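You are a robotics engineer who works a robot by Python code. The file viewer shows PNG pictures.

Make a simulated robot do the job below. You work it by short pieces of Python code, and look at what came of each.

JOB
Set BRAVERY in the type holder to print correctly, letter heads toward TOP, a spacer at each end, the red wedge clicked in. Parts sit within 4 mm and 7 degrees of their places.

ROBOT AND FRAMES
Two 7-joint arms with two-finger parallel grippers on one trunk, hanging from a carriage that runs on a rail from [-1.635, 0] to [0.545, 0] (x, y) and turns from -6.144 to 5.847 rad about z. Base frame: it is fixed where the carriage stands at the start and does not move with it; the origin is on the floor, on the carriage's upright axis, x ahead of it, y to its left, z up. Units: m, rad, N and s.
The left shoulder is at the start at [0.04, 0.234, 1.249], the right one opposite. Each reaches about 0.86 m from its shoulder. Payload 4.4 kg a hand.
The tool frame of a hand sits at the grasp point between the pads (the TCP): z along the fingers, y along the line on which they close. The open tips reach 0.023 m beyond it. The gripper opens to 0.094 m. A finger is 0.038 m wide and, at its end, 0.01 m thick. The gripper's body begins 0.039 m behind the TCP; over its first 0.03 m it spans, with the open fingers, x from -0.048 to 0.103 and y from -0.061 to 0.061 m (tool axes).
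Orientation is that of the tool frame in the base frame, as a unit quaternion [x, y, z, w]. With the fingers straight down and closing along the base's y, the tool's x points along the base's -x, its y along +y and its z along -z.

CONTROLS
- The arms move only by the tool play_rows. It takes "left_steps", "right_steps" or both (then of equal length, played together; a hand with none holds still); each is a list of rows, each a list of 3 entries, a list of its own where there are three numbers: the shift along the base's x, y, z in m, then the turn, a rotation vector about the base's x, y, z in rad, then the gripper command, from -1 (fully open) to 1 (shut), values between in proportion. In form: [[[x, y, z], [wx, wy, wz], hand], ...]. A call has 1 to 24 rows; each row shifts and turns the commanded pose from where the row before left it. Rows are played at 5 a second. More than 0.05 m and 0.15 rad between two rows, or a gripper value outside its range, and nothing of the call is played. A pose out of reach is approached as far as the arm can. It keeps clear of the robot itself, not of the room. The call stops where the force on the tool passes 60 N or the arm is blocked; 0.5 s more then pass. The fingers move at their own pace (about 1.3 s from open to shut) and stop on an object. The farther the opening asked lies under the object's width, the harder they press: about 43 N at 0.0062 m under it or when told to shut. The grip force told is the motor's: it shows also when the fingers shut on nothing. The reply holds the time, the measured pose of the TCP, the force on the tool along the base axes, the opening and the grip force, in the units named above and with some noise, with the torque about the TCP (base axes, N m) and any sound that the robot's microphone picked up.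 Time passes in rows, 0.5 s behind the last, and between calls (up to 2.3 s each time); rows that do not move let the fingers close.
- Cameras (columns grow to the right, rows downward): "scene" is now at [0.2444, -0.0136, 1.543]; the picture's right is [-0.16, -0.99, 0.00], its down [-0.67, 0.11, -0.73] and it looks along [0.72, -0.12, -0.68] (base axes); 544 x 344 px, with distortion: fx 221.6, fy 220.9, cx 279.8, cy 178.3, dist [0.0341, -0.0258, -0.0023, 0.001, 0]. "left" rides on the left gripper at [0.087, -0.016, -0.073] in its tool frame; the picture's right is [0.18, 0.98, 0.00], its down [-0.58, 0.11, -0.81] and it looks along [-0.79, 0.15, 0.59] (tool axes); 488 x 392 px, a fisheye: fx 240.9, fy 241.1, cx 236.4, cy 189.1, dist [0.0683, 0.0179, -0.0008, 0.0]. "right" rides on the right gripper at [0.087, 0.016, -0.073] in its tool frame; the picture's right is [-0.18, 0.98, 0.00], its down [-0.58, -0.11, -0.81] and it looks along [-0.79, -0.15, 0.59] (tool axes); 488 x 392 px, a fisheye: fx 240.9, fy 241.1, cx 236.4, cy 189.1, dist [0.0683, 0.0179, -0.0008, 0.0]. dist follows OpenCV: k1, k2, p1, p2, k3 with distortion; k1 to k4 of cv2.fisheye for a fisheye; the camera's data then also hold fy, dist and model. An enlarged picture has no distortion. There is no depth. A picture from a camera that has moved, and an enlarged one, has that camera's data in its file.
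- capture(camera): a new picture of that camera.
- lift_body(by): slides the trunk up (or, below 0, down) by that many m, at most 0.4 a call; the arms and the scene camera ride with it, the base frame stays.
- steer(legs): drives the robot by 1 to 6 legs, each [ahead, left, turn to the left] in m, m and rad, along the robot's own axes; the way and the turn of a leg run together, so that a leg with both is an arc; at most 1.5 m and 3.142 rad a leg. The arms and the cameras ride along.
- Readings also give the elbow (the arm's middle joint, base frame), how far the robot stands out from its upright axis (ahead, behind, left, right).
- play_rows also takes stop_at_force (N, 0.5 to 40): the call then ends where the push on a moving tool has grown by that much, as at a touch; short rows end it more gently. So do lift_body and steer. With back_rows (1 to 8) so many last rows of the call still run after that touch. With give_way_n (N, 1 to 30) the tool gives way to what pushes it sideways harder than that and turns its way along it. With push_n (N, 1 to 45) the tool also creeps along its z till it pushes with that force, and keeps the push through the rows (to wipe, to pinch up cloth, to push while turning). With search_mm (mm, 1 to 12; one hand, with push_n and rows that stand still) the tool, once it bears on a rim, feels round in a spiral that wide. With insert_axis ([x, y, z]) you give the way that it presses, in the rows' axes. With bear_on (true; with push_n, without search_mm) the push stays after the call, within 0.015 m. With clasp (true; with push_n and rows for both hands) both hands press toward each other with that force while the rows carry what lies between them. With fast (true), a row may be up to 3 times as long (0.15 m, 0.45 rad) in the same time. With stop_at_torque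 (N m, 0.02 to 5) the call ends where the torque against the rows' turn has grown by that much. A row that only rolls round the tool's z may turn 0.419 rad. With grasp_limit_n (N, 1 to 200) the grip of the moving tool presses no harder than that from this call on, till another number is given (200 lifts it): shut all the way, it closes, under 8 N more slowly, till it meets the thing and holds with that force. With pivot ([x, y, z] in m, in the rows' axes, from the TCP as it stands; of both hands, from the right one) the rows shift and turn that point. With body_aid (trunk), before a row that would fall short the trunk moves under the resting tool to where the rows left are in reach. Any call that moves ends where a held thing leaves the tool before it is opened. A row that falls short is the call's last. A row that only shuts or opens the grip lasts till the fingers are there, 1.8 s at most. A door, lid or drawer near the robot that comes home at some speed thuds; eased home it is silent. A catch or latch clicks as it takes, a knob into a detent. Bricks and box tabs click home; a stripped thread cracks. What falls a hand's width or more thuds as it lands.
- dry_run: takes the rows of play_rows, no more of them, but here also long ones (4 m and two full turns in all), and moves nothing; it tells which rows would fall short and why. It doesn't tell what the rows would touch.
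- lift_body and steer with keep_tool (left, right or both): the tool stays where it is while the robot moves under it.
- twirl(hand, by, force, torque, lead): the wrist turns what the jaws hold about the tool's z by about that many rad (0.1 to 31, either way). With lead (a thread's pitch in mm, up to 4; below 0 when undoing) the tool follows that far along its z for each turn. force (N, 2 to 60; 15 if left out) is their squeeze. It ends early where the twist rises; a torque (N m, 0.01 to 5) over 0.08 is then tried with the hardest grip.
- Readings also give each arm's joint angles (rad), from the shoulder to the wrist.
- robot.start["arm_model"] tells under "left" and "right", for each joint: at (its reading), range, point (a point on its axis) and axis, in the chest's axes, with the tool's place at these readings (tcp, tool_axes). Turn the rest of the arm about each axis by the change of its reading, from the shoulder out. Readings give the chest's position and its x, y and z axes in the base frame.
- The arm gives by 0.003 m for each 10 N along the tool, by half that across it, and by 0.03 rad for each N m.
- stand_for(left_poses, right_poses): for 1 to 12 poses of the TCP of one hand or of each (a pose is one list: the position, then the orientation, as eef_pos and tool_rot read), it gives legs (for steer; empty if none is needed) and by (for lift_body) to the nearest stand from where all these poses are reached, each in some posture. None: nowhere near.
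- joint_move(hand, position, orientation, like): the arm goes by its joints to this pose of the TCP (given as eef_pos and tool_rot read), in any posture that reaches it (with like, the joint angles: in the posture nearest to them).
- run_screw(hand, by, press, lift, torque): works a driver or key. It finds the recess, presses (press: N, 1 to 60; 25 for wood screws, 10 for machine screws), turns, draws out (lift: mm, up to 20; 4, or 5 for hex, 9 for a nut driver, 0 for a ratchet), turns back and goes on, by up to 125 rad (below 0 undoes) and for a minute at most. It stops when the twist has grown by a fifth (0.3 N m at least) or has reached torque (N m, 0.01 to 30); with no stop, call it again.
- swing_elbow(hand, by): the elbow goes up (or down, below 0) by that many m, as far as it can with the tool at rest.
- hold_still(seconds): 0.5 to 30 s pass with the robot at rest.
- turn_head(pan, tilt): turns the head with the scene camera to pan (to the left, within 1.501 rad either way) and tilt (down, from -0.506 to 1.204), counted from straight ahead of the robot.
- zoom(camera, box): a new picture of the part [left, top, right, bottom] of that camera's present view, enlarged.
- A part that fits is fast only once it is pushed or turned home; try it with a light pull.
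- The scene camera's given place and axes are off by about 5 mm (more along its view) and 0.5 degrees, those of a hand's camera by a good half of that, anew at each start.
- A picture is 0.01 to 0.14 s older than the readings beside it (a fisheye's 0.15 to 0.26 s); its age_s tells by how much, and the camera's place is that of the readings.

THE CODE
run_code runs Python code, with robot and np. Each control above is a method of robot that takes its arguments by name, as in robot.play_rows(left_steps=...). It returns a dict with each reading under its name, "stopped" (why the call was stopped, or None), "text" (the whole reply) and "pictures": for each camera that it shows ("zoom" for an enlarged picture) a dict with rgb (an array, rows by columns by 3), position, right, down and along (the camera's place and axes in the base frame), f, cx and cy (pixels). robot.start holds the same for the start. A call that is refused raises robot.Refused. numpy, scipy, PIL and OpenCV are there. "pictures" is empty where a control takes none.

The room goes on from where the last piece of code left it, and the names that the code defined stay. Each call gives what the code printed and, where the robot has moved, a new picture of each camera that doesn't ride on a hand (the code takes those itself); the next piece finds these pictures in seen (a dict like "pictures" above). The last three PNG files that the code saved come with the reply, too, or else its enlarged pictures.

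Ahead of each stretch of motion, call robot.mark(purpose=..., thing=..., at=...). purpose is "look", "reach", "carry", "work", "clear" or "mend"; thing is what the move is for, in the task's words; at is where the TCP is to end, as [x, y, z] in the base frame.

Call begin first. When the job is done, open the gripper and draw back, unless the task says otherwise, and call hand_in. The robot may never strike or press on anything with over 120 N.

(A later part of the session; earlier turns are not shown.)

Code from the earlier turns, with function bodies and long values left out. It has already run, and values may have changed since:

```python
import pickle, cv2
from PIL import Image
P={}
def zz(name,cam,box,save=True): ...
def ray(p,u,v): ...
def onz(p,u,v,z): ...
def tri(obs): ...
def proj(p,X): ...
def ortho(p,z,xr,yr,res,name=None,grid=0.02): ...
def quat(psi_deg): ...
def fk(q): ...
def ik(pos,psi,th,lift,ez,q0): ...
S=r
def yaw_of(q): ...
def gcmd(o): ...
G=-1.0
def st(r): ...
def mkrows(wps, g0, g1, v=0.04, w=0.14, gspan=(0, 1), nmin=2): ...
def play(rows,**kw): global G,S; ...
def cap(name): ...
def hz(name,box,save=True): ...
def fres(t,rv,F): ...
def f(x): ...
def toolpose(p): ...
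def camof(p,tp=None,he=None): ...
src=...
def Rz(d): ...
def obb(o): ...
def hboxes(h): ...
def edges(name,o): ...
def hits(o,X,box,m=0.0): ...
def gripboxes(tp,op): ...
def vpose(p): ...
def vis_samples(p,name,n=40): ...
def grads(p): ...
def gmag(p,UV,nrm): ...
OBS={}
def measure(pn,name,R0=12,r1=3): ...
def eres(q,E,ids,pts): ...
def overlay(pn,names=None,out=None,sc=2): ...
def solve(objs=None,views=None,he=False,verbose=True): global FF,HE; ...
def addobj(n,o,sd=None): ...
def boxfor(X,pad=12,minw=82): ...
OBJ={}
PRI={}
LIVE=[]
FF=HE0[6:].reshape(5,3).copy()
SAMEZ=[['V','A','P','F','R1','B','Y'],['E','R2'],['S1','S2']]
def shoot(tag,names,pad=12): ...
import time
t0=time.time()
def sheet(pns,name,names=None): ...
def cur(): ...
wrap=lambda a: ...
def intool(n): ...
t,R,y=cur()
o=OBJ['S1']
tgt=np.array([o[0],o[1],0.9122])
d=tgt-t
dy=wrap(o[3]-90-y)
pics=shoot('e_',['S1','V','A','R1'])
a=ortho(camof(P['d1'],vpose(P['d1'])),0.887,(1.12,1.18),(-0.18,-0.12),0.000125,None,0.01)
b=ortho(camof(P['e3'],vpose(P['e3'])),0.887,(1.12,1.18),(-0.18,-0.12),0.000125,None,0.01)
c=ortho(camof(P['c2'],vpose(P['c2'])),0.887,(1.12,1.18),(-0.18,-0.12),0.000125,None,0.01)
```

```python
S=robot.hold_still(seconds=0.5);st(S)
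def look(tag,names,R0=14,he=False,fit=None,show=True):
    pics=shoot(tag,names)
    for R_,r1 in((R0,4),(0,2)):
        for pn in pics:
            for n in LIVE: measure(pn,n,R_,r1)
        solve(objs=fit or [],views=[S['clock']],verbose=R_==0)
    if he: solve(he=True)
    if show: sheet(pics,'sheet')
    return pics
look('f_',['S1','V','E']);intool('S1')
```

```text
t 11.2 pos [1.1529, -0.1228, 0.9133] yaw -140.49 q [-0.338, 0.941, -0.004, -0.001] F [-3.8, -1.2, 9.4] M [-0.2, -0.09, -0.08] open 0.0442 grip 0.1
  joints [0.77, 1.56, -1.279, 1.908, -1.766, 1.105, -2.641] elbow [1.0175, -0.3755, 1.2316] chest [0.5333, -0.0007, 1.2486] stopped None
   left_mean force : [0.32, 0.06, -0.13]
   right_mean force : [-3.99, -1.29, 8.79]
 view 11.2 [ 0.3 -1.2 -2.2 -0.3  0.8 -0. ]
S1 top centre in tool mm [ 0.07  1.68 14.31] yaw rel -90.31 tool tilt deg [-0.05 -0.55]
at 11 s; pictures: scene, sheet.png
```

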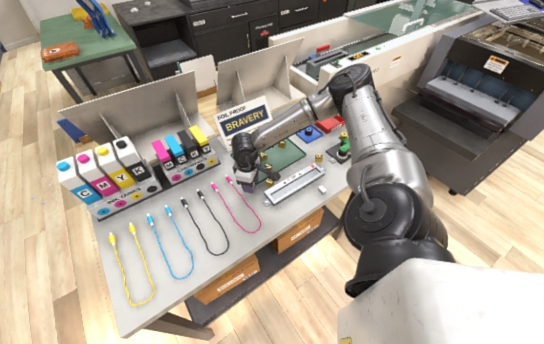

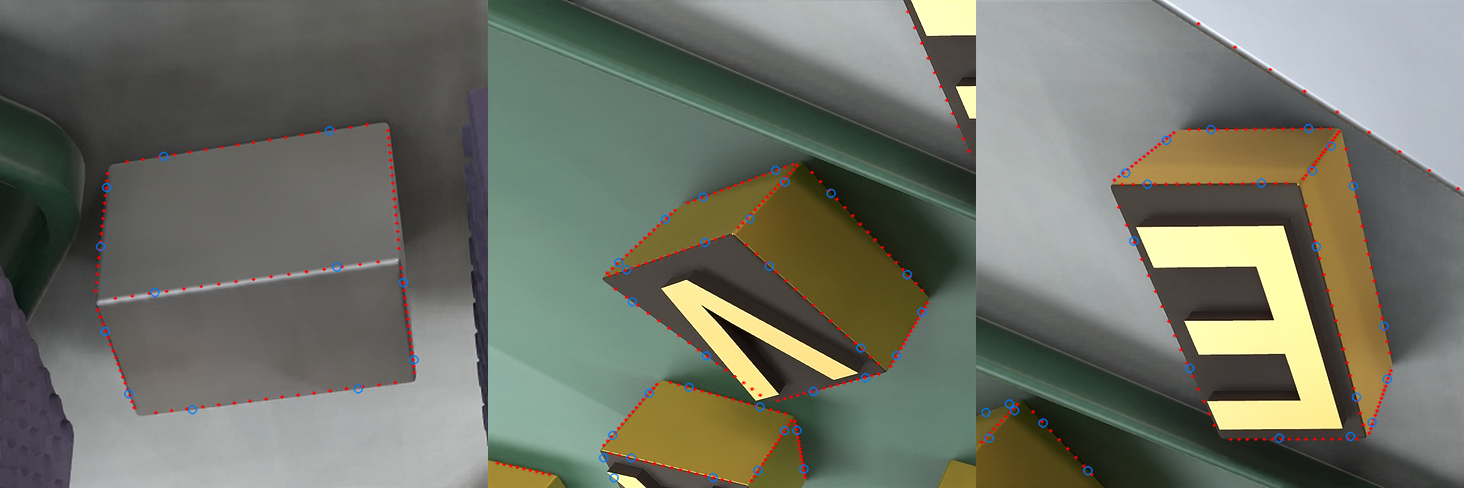

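```python
src=src.replace("r=[x[sl[v]]/VS for v in views]","r=[x[sl[v]]/(VS*LOOSE.get(v,1)) for v in views]").replace("OBS={}\n","").replace("VP={}\n","")
LOOSE={9.1:np.array([8,8,10,2,2,2]),10.7:np.array([2,2,10,2,2,2])}
exec(src);solve(he=True);intool('S1');print(FF)
```

```text
A [ 1.2484 -0.2346  0.9028  1.6215  0.0279  0.0249  0.0205] sd [0.66 0.53 0.67 0.12] n 142 med 0.12 out 0
B [ 1.306  -0.2893  0.9028  1.4802  0.0278  0.022   0.0205] sd [0.78 0.63 0.68 0.18] n 92 med 0.13 out 2
E [  1.1243  -0.184    0.8991 209.4266   0.0279   0.02     0.0206] sd [0.52 0.46 0.67 0.13] n 58 med 0.24 out 3
F [  1.3047  -0.2331   0.9028 181.5529   0.0278   0.0189   0.0205] sd [0.74 0.56 0.68 0.16] n 106 med 0.12 out 3
H [ 1.0656 -0.261   0.8914  0.0166  0.0301  0.2119  0.01    0.0215  0.0114  0.0108] sd [1.45 3.14 5.55 0.11] n 24 med 0.13 out 0
P [ 1.2471 -0.1784  0.9029  1.4512  0.0278  0.021   0.0205] sd [0.64 0.49 0.66 0.17] n 72 med 0.13 out 0
R1 [ 1.3034 -0.1769  0.9029  1.4406  0.0279  0.023   0.0206] sd [0.72 0.52 0.68 0.23] n 60 med 0.09 out 0
S1 [  1.1514  -0.1219   0.8986 -50.1846   0.0279   0.0158   0.0196] sd [0.53 0.44 0.66 0.14] n 74 med 0.21 out 3
V [ 1.1816 -0.2162  0.903  45.6891  0.0279  0.0269  0.0205] sd [0.58 0.49 0.66 0.11] n 112 med 0.17 out 6
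W [  1.3262  -0.3466   0.9023 -15.5574   0.0274   0.0118   0.024 ] sd [1.2  0.98 0.96 0.78] n 14 med 0.09 out 0
Y [ 1.26   -0.3385  0.9028 29.6992  0.0278  0.0238  0.0205] sd [0.76 0.71 0.69 0.37] n 34 med 0.11 out 0
 view 6.9 [-0.1  0.2  0.4  0.  -1.3 -0.3]
 view 9.1 [-0.4  1.3  1.1  0.   0.4  0.1]
 view 10.7 [0.2 0.3 1.3 1.3 2.3 1.7]
 view 11.2 [ 0.2 -0.4 -0.7 -0.4  0.7 -0. ]
 HE [ 4.59  0.06 -5.25 -3.87  5.07 -1.82]
S1 top centre in tool mm [ 0.46  1.78 13.91] yaw rel -90.36 tool tilt deg [-0.04 -0.56]
[[ 0.018   0.0012  0.0229]
 [ 0.0181  0.0045  0.023 ]
 [ 0.0182  0.0135  0.0011]
 [-0.018   0.0007  0.023 ]
 [ 0.0183  0.0009 -0.0288]]
at 11 s; pictures: none, as the robot has not moved
```

```python
t,R,y=cur();d=R[:,1]*0.001+[0,0,0.003]
robot.mark(purpose="reach",thing="spacer",at=(t+d).tolist())
def still(g,n=1): return [[[0.,0.,0.],[0.,0.,0.],float(g)] for _ in range(n)]
play([[d.tolist(),[0,0,0.004],G]]+still(1.0,2),grasp_limit_n=25)
def forget(n,keep=True):
    # the part has been touched: its old pictures go to a frozen copy
    k=n+'@%d'%len(OBJ);OBJ[k]=OBJ[n].copy();PRI[k]=PRI[n]
    for key in [q for q in OBS if q[1]==n]:
        v=OBS.pop(key)
        if keep: OBS[(key[0],k)]=v
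    for g in SAMEZ:
        if n in g: g[g.index(n)]=k
    o=np.r_[OBJ[n][:7],0,0] if len(OBJ[n])==7 else OBJ[n].copy();OBJ[n]=o;PRI[n]=(o.copy(),np.array([.01,.01,.01,10,2e-5,2e-5,2e-5,3,3]))
forget('S1');look('g_',['S1','V','E'],fit=['S1']);intool('S1')
```

```text
t 12.6 pos [1.1515, -0.1217, 0.9137] yaw -139.87 q [-0.343, 0.939, 0.001, 0.0] F [-0.2, -0.1, -0.2] M [0.03, -0.02, -0.03] open 0.0271 grip 22.1
  joints [0.768, 1.566, -1.279, 1.911, -1.758, 1.091, -2.653] elbow [1.0166, -0.3767, 1.2309] chest [0.5333, -0.0004, 1.2486] stopped None
   left_mean force : [0.16, 0.09, -0.35]
   right_mean force : [0.27, 0.13, -0.12]
   right joints allow a turn about the tool's z of : [5.585, -0.349]
S1 [  1.1513  -0.1221   0.899  -50.1704   0.0279   0.0158   0.0196   0.1416  -0.2062] sd [6.41 7.68 0.32 1.52] n 6 med 0.01 out 0
 view 12.6 [ 0.5  0.3 -1.1 -0.2 -0.3 -0.1]
S1 top centre in tool mm [ 0.61  0.57 14.03] yaw rel -89.83 tool tilt deg [-0.08  0.1 ]
at 13 s; pictures: scene, sheet.png
```

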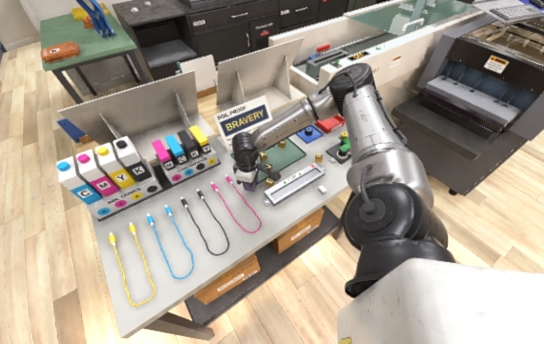

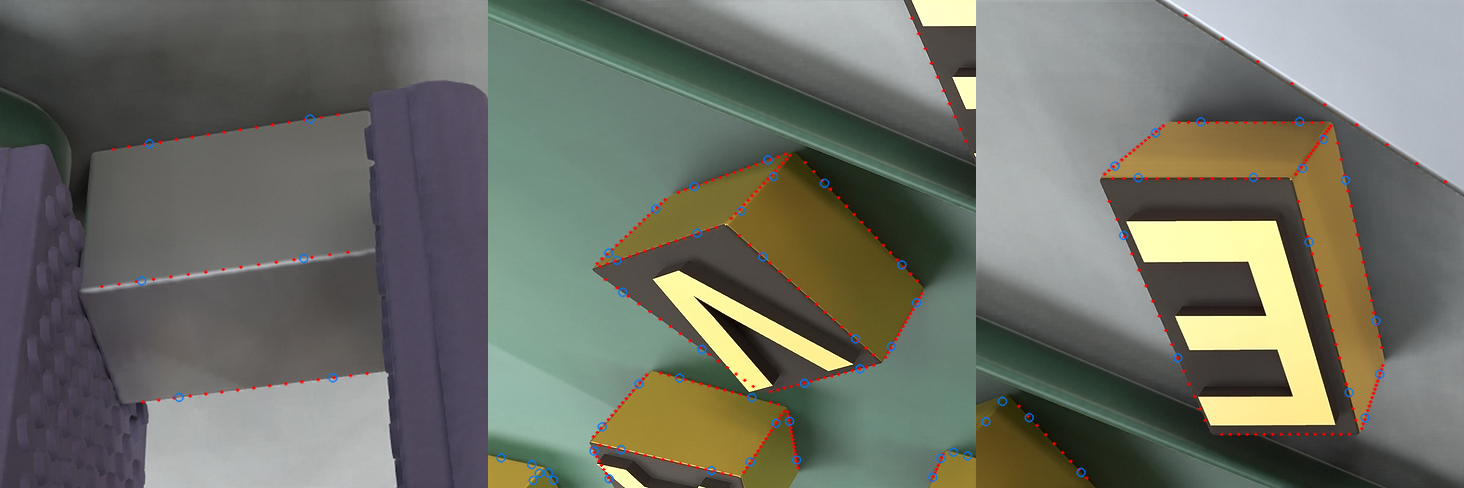

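```python
CMD=np.array([1.1518,-0.1218,0.9134,220.0])
HELD=None
def grab(n):
    global HELD
    t,R,y=cur();o=OBJ[n];l=R.T@(o[:3]-t);l[1]=0;rel=round(wrap(o[3]-y)/90)*90
    Ro=obb(o)[1];zt=R.T@Ro[:,2];pitch=np.arctan2(zt[0],-zt[2]);HELD=(n,l,rel,pitch);print('held',n,(l*1000).round(2),rel,'pitch deg %.2f'%np.degrees(pitch))
def ride():
    if HELD is None: return
    n,l,rel,pitch=HELD;forget(n,False);t,R,y=cur();o=OBJ[n];o[:3]=t+R@l;o[3]=wrap(y+rel)
    up=R@[np.sin(pitch),0,-np.cos(pitch)];o[7]=np.degrees(-up[1]);o[8]=np.degrees(up[0]);PRI[n]=(o.copy(),np.array([.002,.002,.002,1,2e-5,2e-5,2e-5,2,2]))
def play(rows,**kw):
    global S,G,CMD
    for i in range(0,len(rows),24):
        ch=rows[i:i+24];S=robot.play_rows(right_steps=ch,**kw);G=ch[-1][2];st(S)
        CMD=CMD+np.r_[np.sum([r[0] for r in ch],0),np.degrees(sum(r[1][2] for r in ch))]
        if S['stopped']: print('STOPPED',S['text']);break
    print('  CMD',CMD);ride();return S
def go(wps,g=None,settle=1,kw={},**k):
    g=G if g is None else g
    return play(mkrows([np.array(w,float)-CMD for w in wps],G,g,**k)+still(g,settle),**kw)
grab('S1')
OBJ['H'][:3]=[1.0648,-0.2595,0.8947];PRI['H'][0][:3]=OBJ['H'][:3]
tg=[1.0648,-0.165,0.938,90]
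robot.mark(purpose="carry",thing="spacer",at=[1.0648,-0.163,0.919])
go([[*CMD[:2],0.935,220],[1.125,-0.135,0.955,180],[*tg[:2],0.948,95],tg],settle=2)
hz('h0',[60,0,420,260]);overlay('h0');zz('h1','scene',[240,160,330,217]);
```

```text
held S1 [ 0.61  0.   14.03] 90 pitch deg 0.25
t 16.9 pos [1.0657, -0.1645, 0.9389] yaw 89.84 q [0.708, 0.706, 0.0, 0.001] F [-0.1, -0.7, -0.1] M [0.02, 0.01, 0.01] open 0.0271 grip 21.5
  joints [0.759, 1.785, -1.393, 2.227, -1.85, 0.991, -0.232] elbow [0.9712, -0.4162, 1.2871] chest [0.5333, -0.0004, 1.2483] stopped None
   left_mean force : [0.09, -0.08, 0.15]
   right_mean force : [0.06, 0.5, -0.15]
   right joints allow a turn about the tool's z of : [3.142, -2.793]
  CMD [ 1.0648 -0.165   0.938  90.    ]
at 17 s; pictures: scene, h0.png, ov_h0.png, h1.png
```

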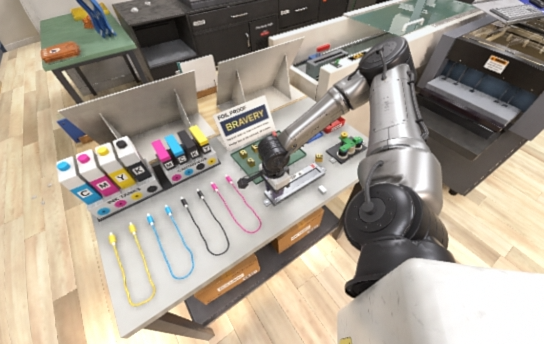

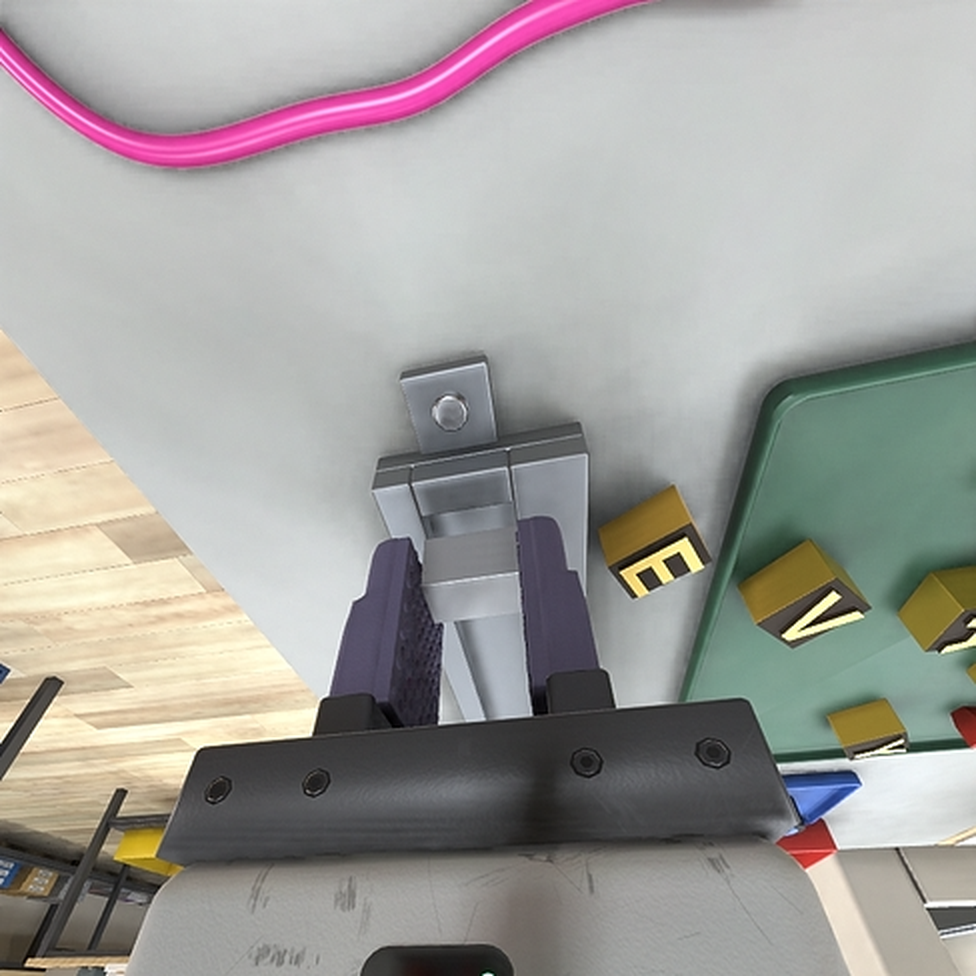

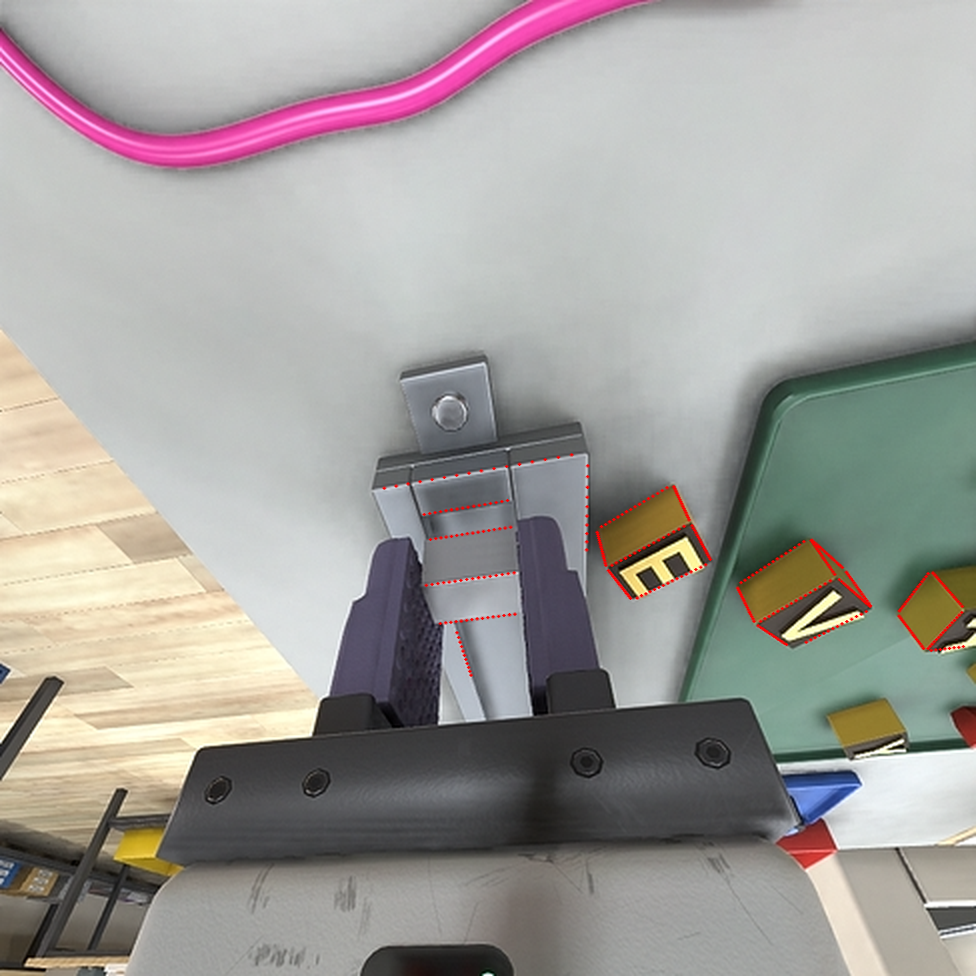

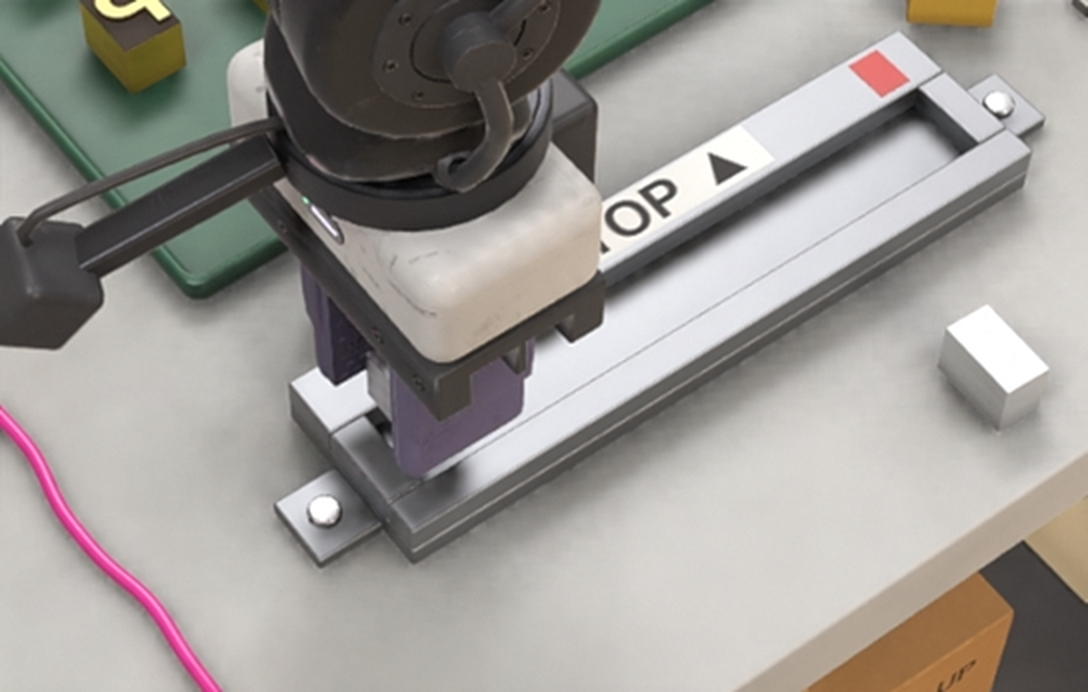

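```python
src=src.replace("V=vis_samples(p,name);","V=vis_samples(p,name,130 if name=='H' else 40);");exec(src)
hz('h2',[175,50,295,170]);hz('h3',[205,145,287,227])
pics=look('h_',['S1','V','E','A'],fit=['S1'],show=False)+['h2','h3']
for r1 in(4,2):
    for pn in pics+['f_E','g_E','d1']: measure(pn,'H',0,r1)
    solve(he=True,verbose=r1==2)
intool('S1');overlay('h2');overlay('h3');
ortho(camof(P['h2'],vpose(P['h2'])),OBJ['H'][2],(1.03,1.11),(-0.19,-0.12),0.00008,'o3',0.01);
```

```text
S1 [  1.0655  -0.1639   0.9247 180.0972   0.0279   0.0158   0.0196   0.3103   0.2801] sd [0.22 0.29 0.32 0.72] n 8 med 0.11 out 0
 view 16.9 [-0.5 -0.3  0.5  2.5  2.9  5.5]
A [ 1.2483 -0.2348  0.9031  1.5121  0.0279  0.0249  0.0205] sd [0.46 0.37 0.51 0.1 ] n 176 med 0.13 out 0
B [ 1.3058 -0.2896  0.903   1.3845  0.0278  0.022   0.0205] sd [0.57 0.48 0.53 0.16] n 116 med 0.12 out 2
E [  1.1243  -0.1841   0.8991 209.3364   0.0279   0.02     0.0205] sd [0.32 0.29 0.51 0.1 ] n 88 med 0.24 out 5
F [  1.3045  -0.2334   0.9031 181.4638   0.0278   0.0189   0.0205] sd [0.54 0.4  0.52 0.15] n 118 med 0.12 out 3
H [ 1.0645 -0.2597  0.8957 -0.1206  0.0296  0.212   0.01    0.0211  0.0113  0.0112] sd [0.34 2.44 0.53 0.08] n 44 med 0.27 out 0
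P [ 1.2471 -0.1786  0.903   1.3232  0.0279  0.021   0.0205] sd [0.43 0.32 0.51 0.15] n 86 med 0.14 out 0
R1 [ 1.3033 -0.1773  0.9031  1.3555  0.0279  0.023   0.0206] sd [0.52 0.36 0.52 0.22] n 60 med 0.10 out 0
S1 [  1.0655  -0.1636   0.9248 180.036    0.0279   0.0158   0.0196   0.2202   0.202 ] sd [0.36 0.39 0.53 0.73] n 8 med 0.11 out 0
S1@13 [  1.1515  -0.122    0.8987 -50.2406   0.0279   0.0158   0.0196] sd [0.33 0.27 0.51 0.14] n 74 med 0.23 out 3
V [ 1.1817 -0.2164  0.9031 45.6316  0.0279  0.027   0.0205] sd [0.37 0.33 0.5  0.09] n 156 med 0.18 out 9
W [  1.325   -0.3463   0.9032 -15.6403   0.0273   0.0117   0.024 ] sd [0.71 0.64 0.58 0.69] n 22 med 0.08 out 0
Y [ 1.2597 -0.3387  0.903  29.58    0.0278  0.0237  0.0205] sd [0.56 0.57 0.55 0.36] n 34 med 0.10 out 0
 view 6.9 [ 0.1  0.2  0.3  0.3 -1.2 -1.5]
 view 9.1 [-0.4  1.1  1.4  0.2  1.1 -0.8]
 view 10.7 [0.2 0.1 1.5 1.7 2.2 0.6]
 view 11.2 [ 0.1 -0.6 -0.5  0.1  0.4 -0.8]
 view 12.6 [ 0.4  0.1 -0.9 -0.1 -0.3 -0.8]
 view 16.9 [-0.5  0.2  0.7  0.8  1.8  3.8]
 HE [ 4.43  0.19 -5.13 -2.93  5.09 -1.23]
S1 top centre in tool mm [-0.01  0.16 14.67] yaw rel -89.92 tool tilt deg [-0.01 -0.01]
at 17 s; pictures: ov_h2.png, ov_h3.png, o3.png
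```

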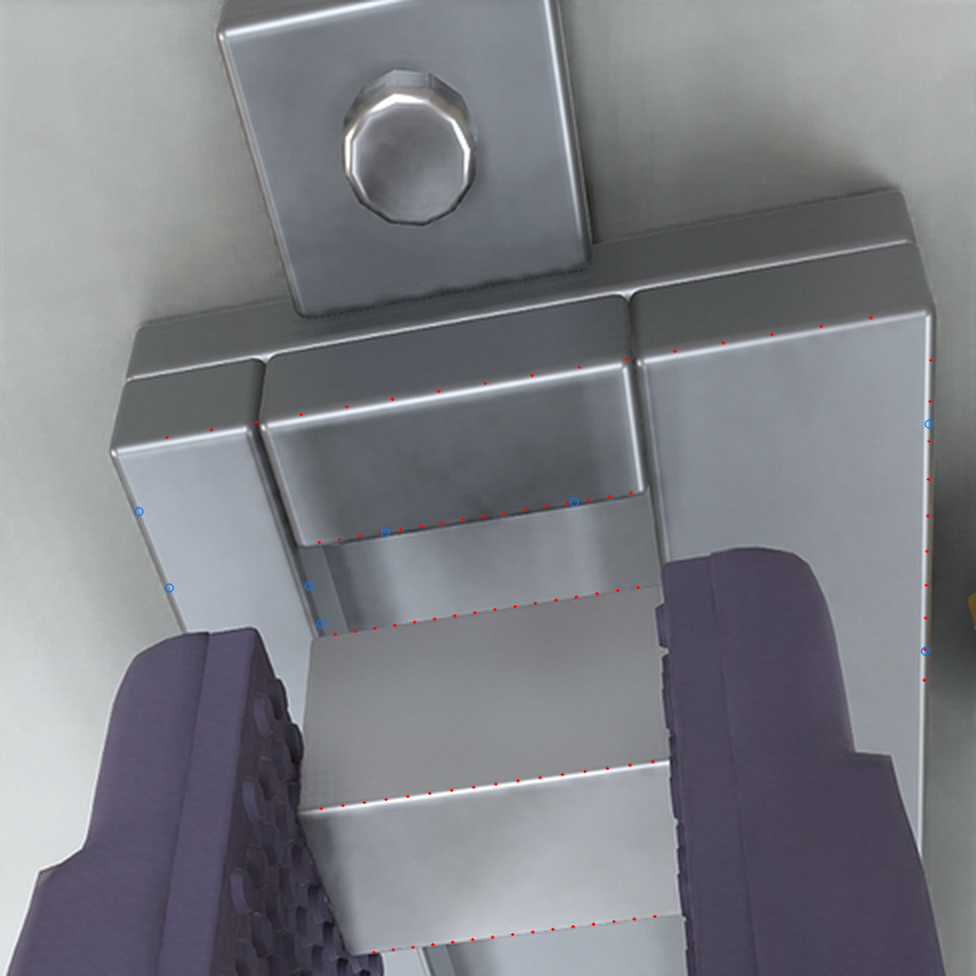

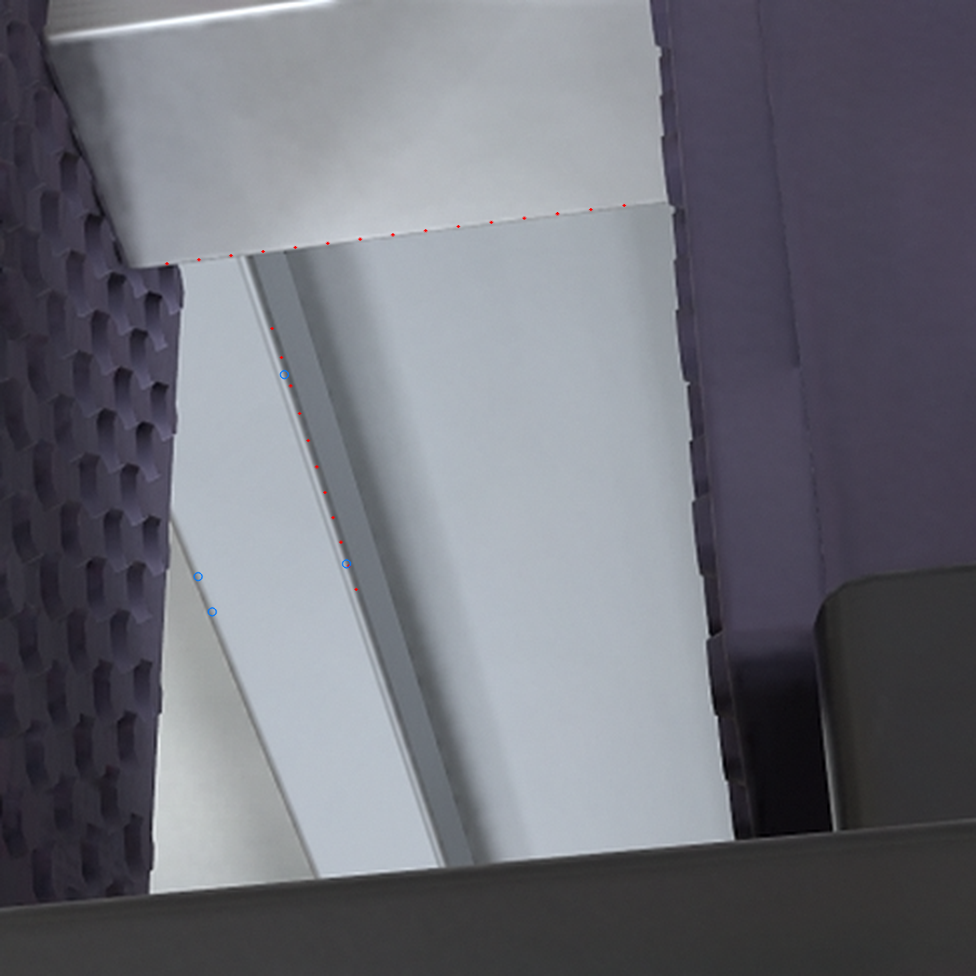

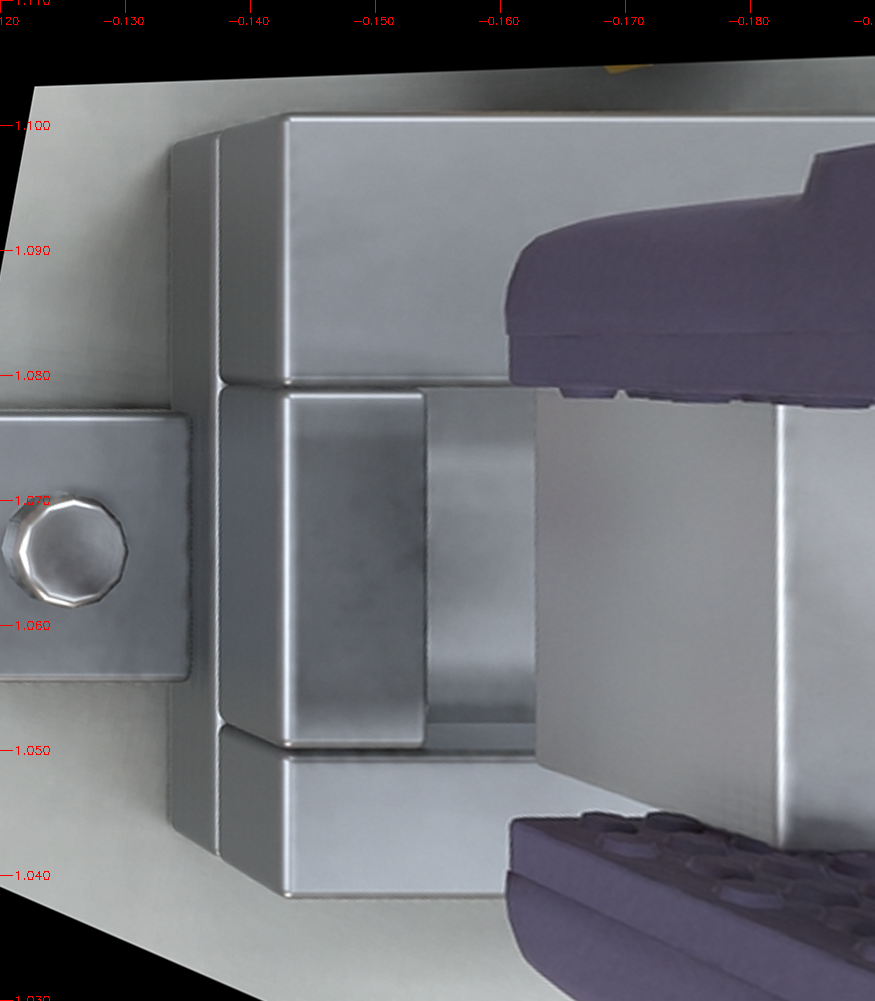

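```python
t,R,y=cur();print(t,y)
OFF=np.r_[t,y]-CMD;print('OFF',OFF)
dx=1.06445-t[0];dyaw=np.radians(89.9-y)
def row(dx=0,dy=0,dz=0,w=0,g=None): return [[float(dx),float(dy),float(dz)],[0.,0.,float(w)],float(G if g is None else g)]
robot.mark(purpose="carry",thing="spacer",at=[1.0645,-0.1623,0.921])
play([row(dx,0,-0.004,dyaw),row(dz=-0.004),row(dz=-0.004),row(dz=-0.004),row(0,0.0012,-0.0022)]+still(G,1),stop_at_force=6)
look('i_',['S1','V','E'],fit=['S1']);intool('S1')
```

```text
[ 1.0653 -0.1636  0.9395] 90.11384787686481
OFF [0.0005 0.0014 0.0015 0.1138]
t 18.3 pos [1.0646, -0.164, 0.9218] yaw 90.00 q [0.707, 0.707, -0.001, 0.001] F [-1.5, -0.1, -0.2] M [0.0, 0.0, 0.01] open 0.0271 grip 21.7
  joints [0.74, 1.752, -1.412, 2.204, -1.887, 0.963, -0.211] elbow [0.9799, -0.4137, 1.2762] chest [0.5331, -0.0003, 1.2483] stopped None
   right joints allow a turn about the tool's z of : [3.142, -2.793]
  CMD [ 1.0639 -0.1638  0.9198 89.7862]
S1 [  1.0644  -0.1619   0.9078 180.0062   0.0279   0.0158   0.0196  -0.2776   0.0777] sd [2.   1.47 1.37 0.91] n 2 med 0.00 out 0
 view 18.3 [ 0.6  0.1 -1.3  0.5  0.4 -1. ]
S1 top centre in tool mm [ 1.22 -0.61 13.58] yaw rel -90.08 tool tilt deg [ 0.01 -0.11]
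at 18 s; pictures: scene, sheet.png
```

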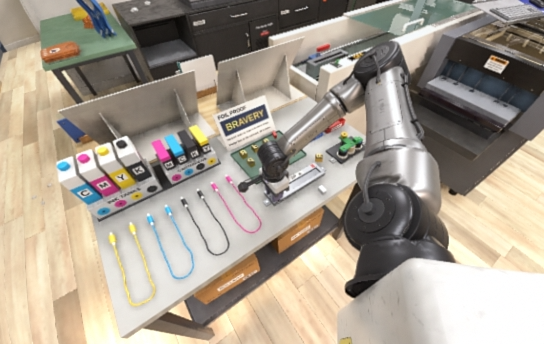

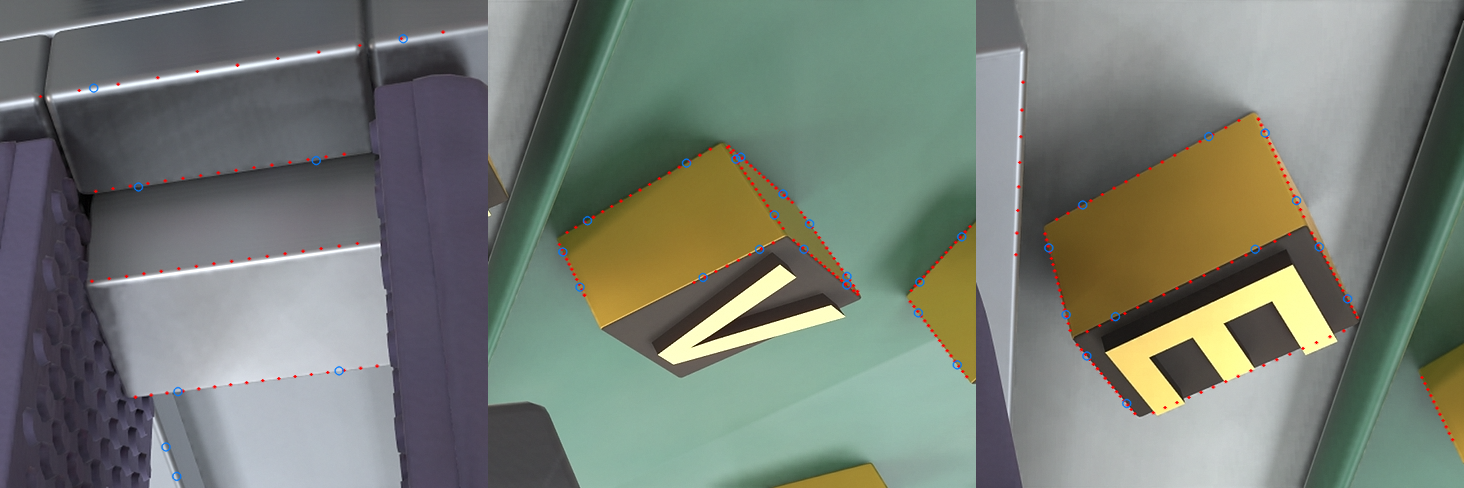

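```python
OPEN=gcmd(0.040)
def pickpose(n,face=0.021,depth=0.0153):
    o=OBJ[n];psi=o[3]+90;a=np.radians(psi);off=face-o[5]/2
    return np.array([o[0]-off*np.cos(a),o[1]-off*np.sin(a),o[2]+depth,psi])
def release(z):
    global HELD
    n=HELD[0];HELD=None;forget(n,False);o=OBJ[n];o[2]=z+o[6];o[7:]=0;PRI[n]=(o.copy(),np.array([.002,.004,.0007,3,2e-5,2e-5,2e-5,.3,.3]))
FLOOR=0.8862
OFF=np.array([0.0005,0.0007,0.0012,0.1])
robot.mark(purpose="clear",thing="spacer",at=[1.0645,-0.163,0.945])
release(FLOOR);OBJ['S1'][1]=-0.1624
play([row(-0.0003,0.0007,-0.0006),row(g=OPEN)])
tg=pickpose('Y')-OFF;print(tg)
robot.mark(purpose="reach",thing="letter Y",at=tg[:3].tolist())
go([[*CMD[:2],0.942,CMD[3]],[1.10,-0.195,0.96,95],[tg[0]-0.012,tg[1]+0.01,0.955,tg[3]],[*tg[:2],0.938,tg[3]],tg],v=0.035,settle=2)
look('j_',['Y','W','B'],fit=['Y']);intool('Y');cap('j0');
```

```text
t 19.2 pos [1.0642, -0.1626, 0.9212] yaw 89.43 q [0.711, 0.704, -0.002, 0.001] F [0.4, 0.0, 0.9] M [0.01, 0.03, 0.02] open 0.0396 grip 0.0
  joints [0.738, 1.751, -1.415, 2.203, -1.89, 0.962, -0.201] elbow [0.9799, -0.4137, 1.2762] chest [0.5333, -0.0004, 1.2482] stopped None
   right joints allow a turn about the tool's z of : [3.142, -2.793]
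  CMD [ 1.0636 -0.1631  0.9192 89.7862]
[  1.2637  -0.3474   0.9171 119.48  ]
t 22.1 pos [1.2634, -0.3491, 0.9174] yaw 119.49 q [0.504, 0.864, 0.0, -0.002] F [-0.2, 0.9, -0.2] M [0.02, -0.03, 0.0] open 0.0396 grip 0.1
  joints [0.766, 1.681, -1.436, 1.278, -1.253, 0.969, -1.787] elbow [0.9914, -0.4023, 1.2554] chest [0.5346, -0.001, 1.2469] stopped None
   left_mean force : [0.13, -0.35, -0.48]
   right_mean force : [0.45, -0.29, 0.08]
   right joints allow a turn about the tool's z of : [4.712, -1.222]
  CMD [  1.2637  -0.3474   0.9171 119.48  ]
Y [ 1.2599 -0.3388  0.903  29.9834  0.0279  0.0239  0.0204] sd [0.1  0.11 0.12 0.15] n 48 med 0.12 out 0
 view 22.1 [ 0.6 -0.3 -0.7  0.7  1.5 -0. ]
Y top centre in tool mm [10.22  0.89 13.51] yaw rel 89.44 tool tilt deg [-0.24  0.23]
at 22 s; pictures: scene, sheet.png, j0.png
```

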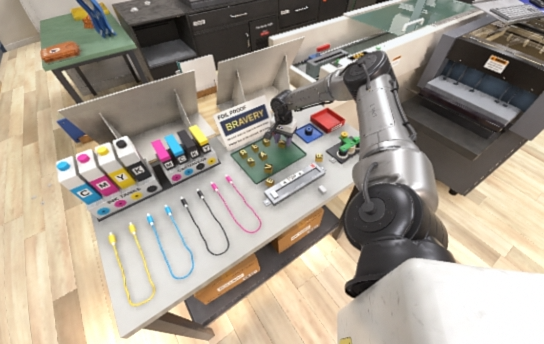

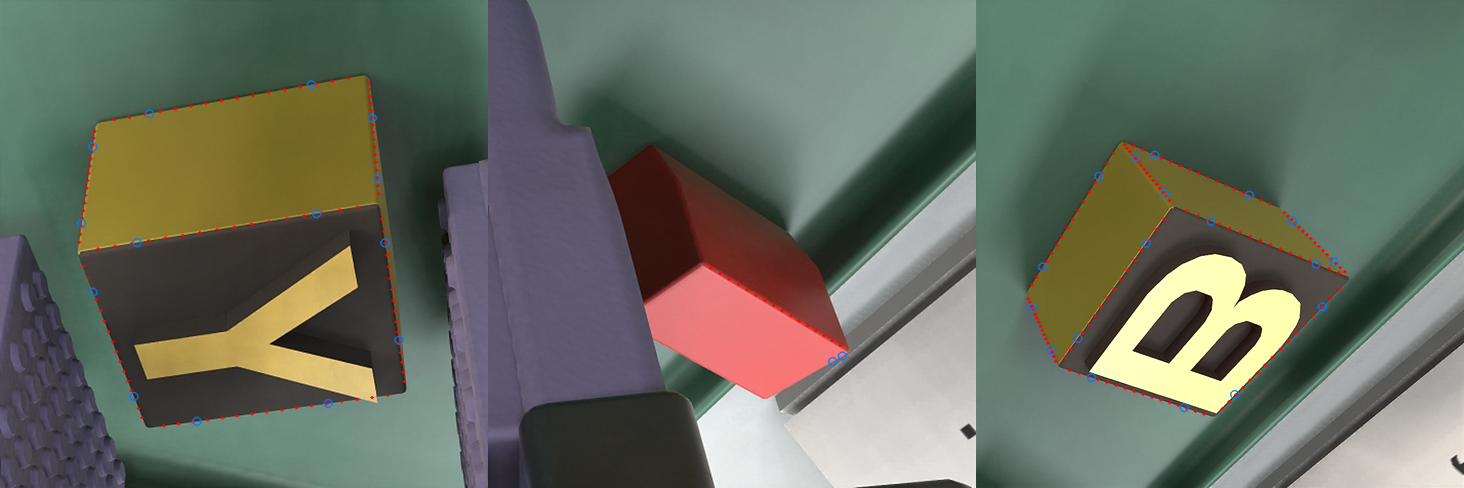

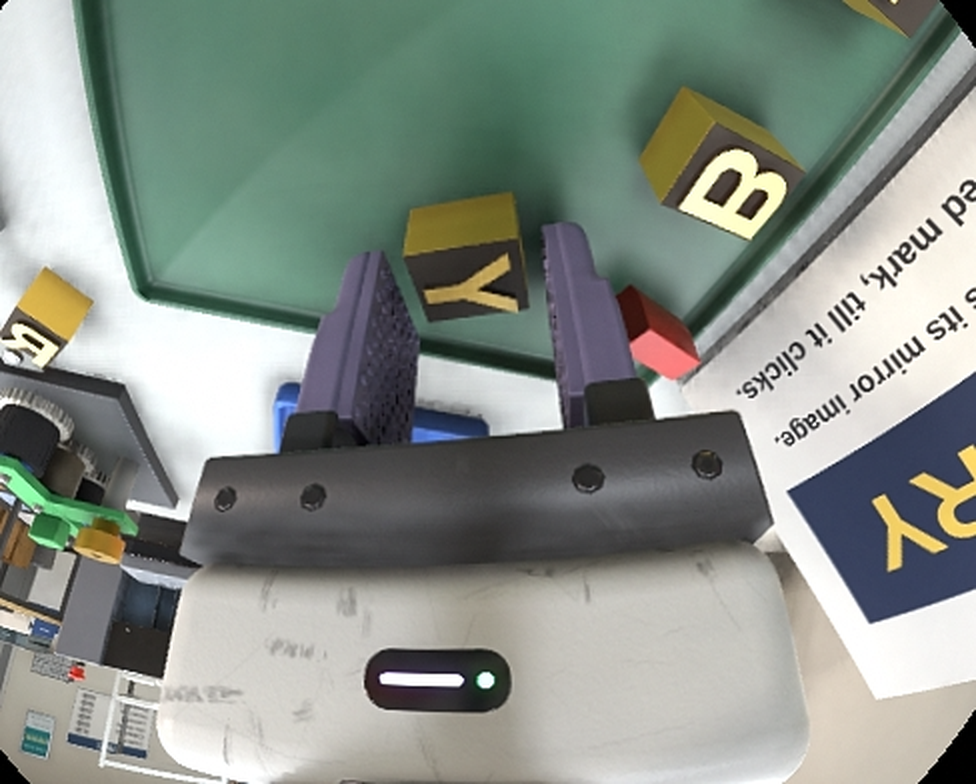

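```python
hz('jR',[0,115,85,200],False);hz('jC',[300,160,488,360]);hz('jC2',[380,0,488,110],False)
OBJ['R2'][:3]=[1.118,-0.413,0.899];OBJ['R2'][6]=0.0205;PRI['R2']=(OBJ['R2'].copy(),np.array([.01,.01,.001,10,.0001,.0001,.0001]))
for R0,r1 in((25,5),(5,3),(0,2)):
    measure('jR','R2',R0,r1);solve(objs=['R2'],views=[],verbose=R0==0)
overlay('jR')
def trim_shut(n,face=0.021,depth=0.0153):
    t,R,y=cur();d=pickpose(n,face,depth)-np.r_[t,y];print('trim',d,'OFF here',np.r_[t,y]-CMD)
    play([row(*d[:3],np.radians(wrap(d[3])))]+still(1.0,1))
    forget(n)
trim_shut('Y');look('k_',['Y','B'],fit=['Y']);intool('Y');grab('Y')
```

```text
R2 [ 1.1164 -0.4149  0.8989 49.3287  0.028   0.023   0.0204] sd [7.59 6.53 0.24 1.1 ] n 6 med 0.20 out 0
trim [0.0002 0.0015 0.0018 0.5561] OFF here [ 0.0004 -0.0008 -0.0007 -0.0527]
t 23.2 pos [1.2643, -0.347, 0.9192] yaw 120.00 q [0.5, 0.866, 0.0, -0.002] F [0.4, -0.8, 1.3] M [-0.02, 0.01, 0.02] open 0.0275 grip 23.7
  joints [0.768, 1.681, -1.431, 1.279, -1.258, 0.976, -1.792] elbow [0.9914, -0.4023, 1.2554] chest [0.5346, -0.0009, 1.2469] stopped None
   right joints allow a turn about the tool's z of : [4.712, -1.222]
  CMD [  1.264   -0.3458   0.919  120.0361]
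Y [ 1.2604 -0.3387  0.9031 30.4273  0.0279  0.0239  0.0204 -0.0391 -0.3743] sd [0.13 0.17 0.26 0.33] n 10 med 0.25 out 0
 view 23.2 [ 0.8 -0.4 -0.7 -1.   0.3  0.2]
Y top centre in tool mm [ 9.25 -0.09 15.41] yaw rel 89.61 tool tilt deg [-0.19  0.07]
held Y [ 9.25  0.   15.41] -90 pitch deg 0.38
at 23 s; pictures: scene, jC.png, ov_jR.png, sheet.png
```

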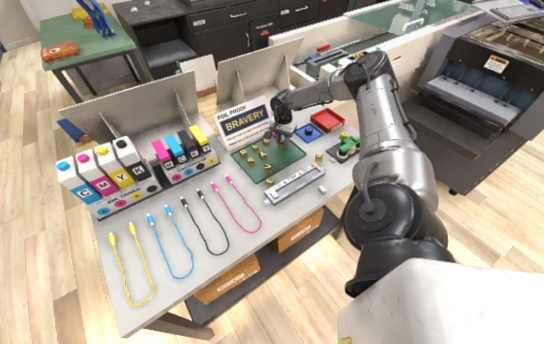

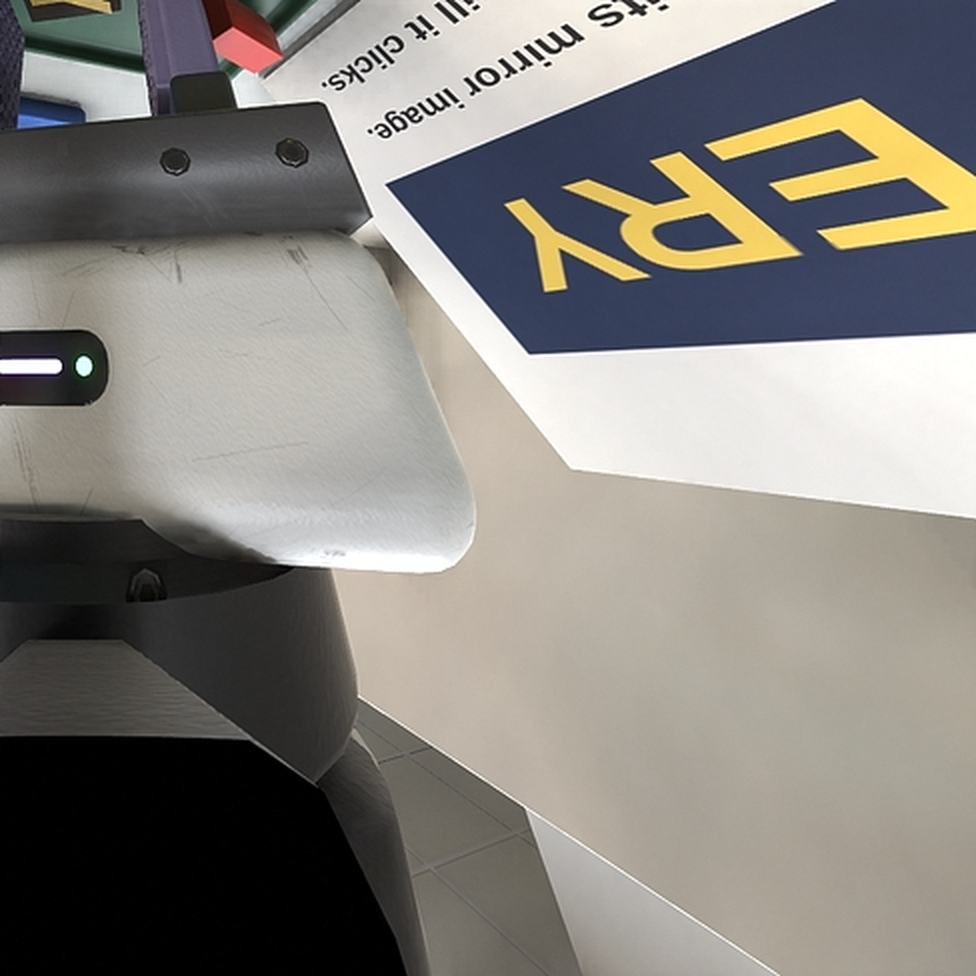

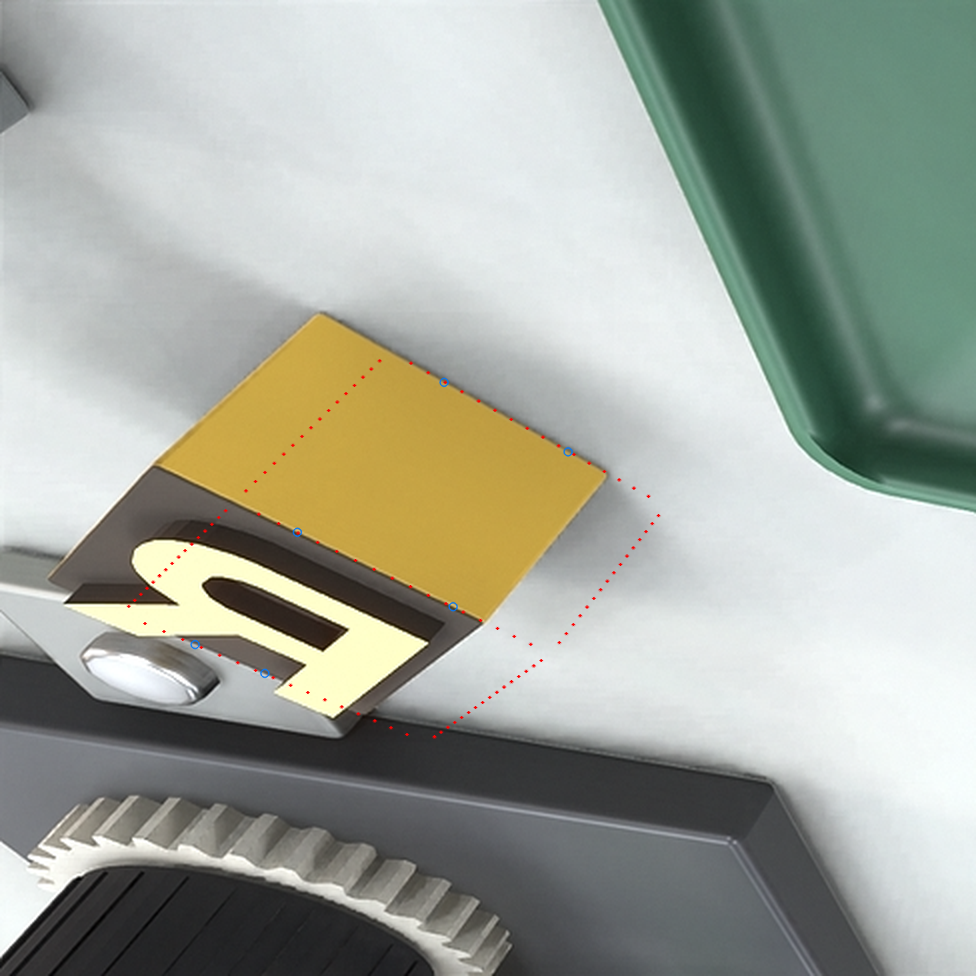

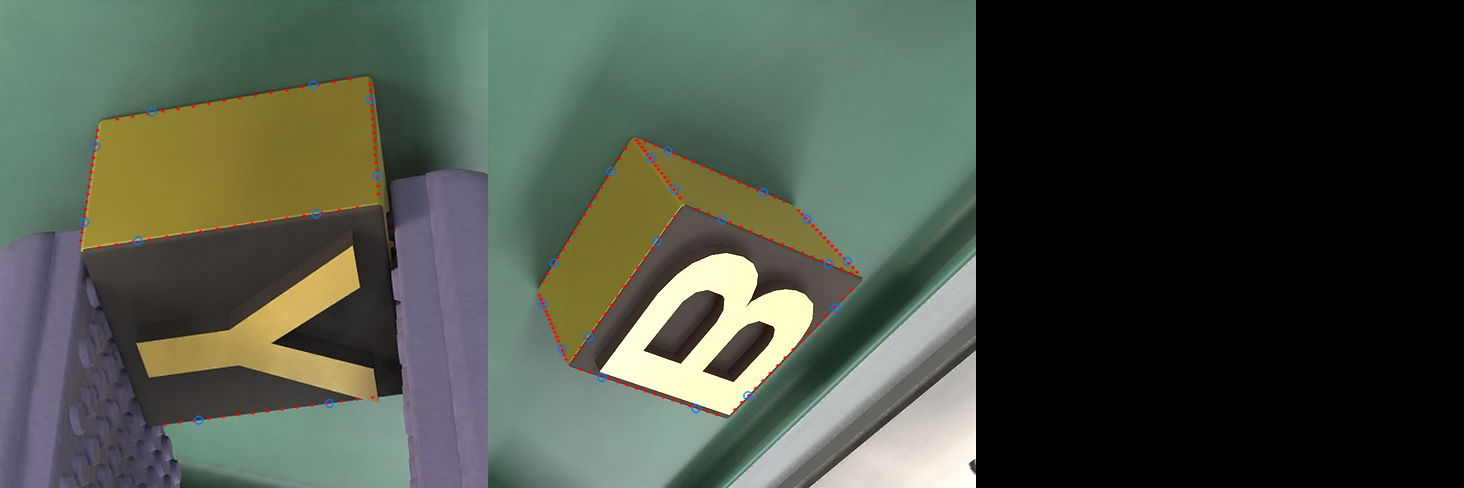

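```python
OBJ['R2'][:2]-=0.0056*np.array([np.cos(np.radians(49)),np.sin(np.radians(49))])
for R0,r1 in((10,4),(0,2)):
    measure('jR','R2',R0,r1);solve(objs=['R2'],views=[],verbose=R0==0)
slotx=lambda y:1.06445+np.radians(-0.12)*(-0.15-y)
def hoverpose(edge,gap=0.003):
    n,l,rel,_=HELD;o=OBJ[n];yc=edge-gap-o[5]/2
    return np.array([slotx(yc),yc-l[0],FLOOR+0.016+o[6]+l[2],89.9])
tg=hoverpose(-0.1704)-OFF;print(tg)
robot.mark(purpose="carry",thing="letter Y",at=[tg[0],tg[1]+0.003,tg[2]-0.016])
go([[*CMD[:2],0.94,CMD[3]],[1.225,-0.33,0.968,115],[tg[0]+0.012,tg[1]-0.018,0.963,91],tg],v=0.035,settle=2)
look('l_',['Y','S1','E','V'],fit=['Y','S1']);intool('Y')
```

```text
R2 [ 1.1164 -0.4149  0.8989 49.2568  0.028   0.023   0.0204] sd [7.58 6.54 0.24 1.07] n 6 med 0.18 out 0
[ 1.0639 -0.1953  0.9369 89.8   ]
t 25.9 pos [1.0649, -0.1966, 0.939] yaw 90.08 q [0.707, 0.708, -0.001, -0.001] F [-0.5, 0.2, -1.5] M [-0.01, -0.05, -0.01] open 0.0274 grip 23.7
  joints [0.75, 1.855, -1.442, 2.213, -1.824, 0.916, -0.316] elbow [0.958, -0.427, 1.3053] chest [0.5342, -0.0017, 1.2483] stopped None
   left_mean force : [0.3, 0.06, -0.2]
   right_mean force : [0.51, 0.37, -1.23]
   right joints allow a turn about the tool's z of : [3.316, -2.618]
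  CMD [ 1.0639 -0.1953  0.9369 89.8   ]
Y [ 1.0652 -0.186   0.9239  0.1649  0.0279  0.0239  0.0204 -0.1801 -0.4813] sd [0.06 0.13 0.17 0.22] n 16 med 0.12 out 0
S1 [  1.0648  -0.1624   0.9059 179.4765   0.0279   0.0158   0.0196  -0.0158  -0.0351] sd [0.05 0.11 0.19 0.2 ] n 18 med 0.18 out 2
 view 25.9 [-0.2  0.4 -0.1  1.7  0.8 -1.1]
Y top centre in tool mm [ 9.59  0.17 15.02] yaw rel 89.79 tool tilt deg [-0.14  0.12]
at 26 s; pictures: scene, sheet.png
```

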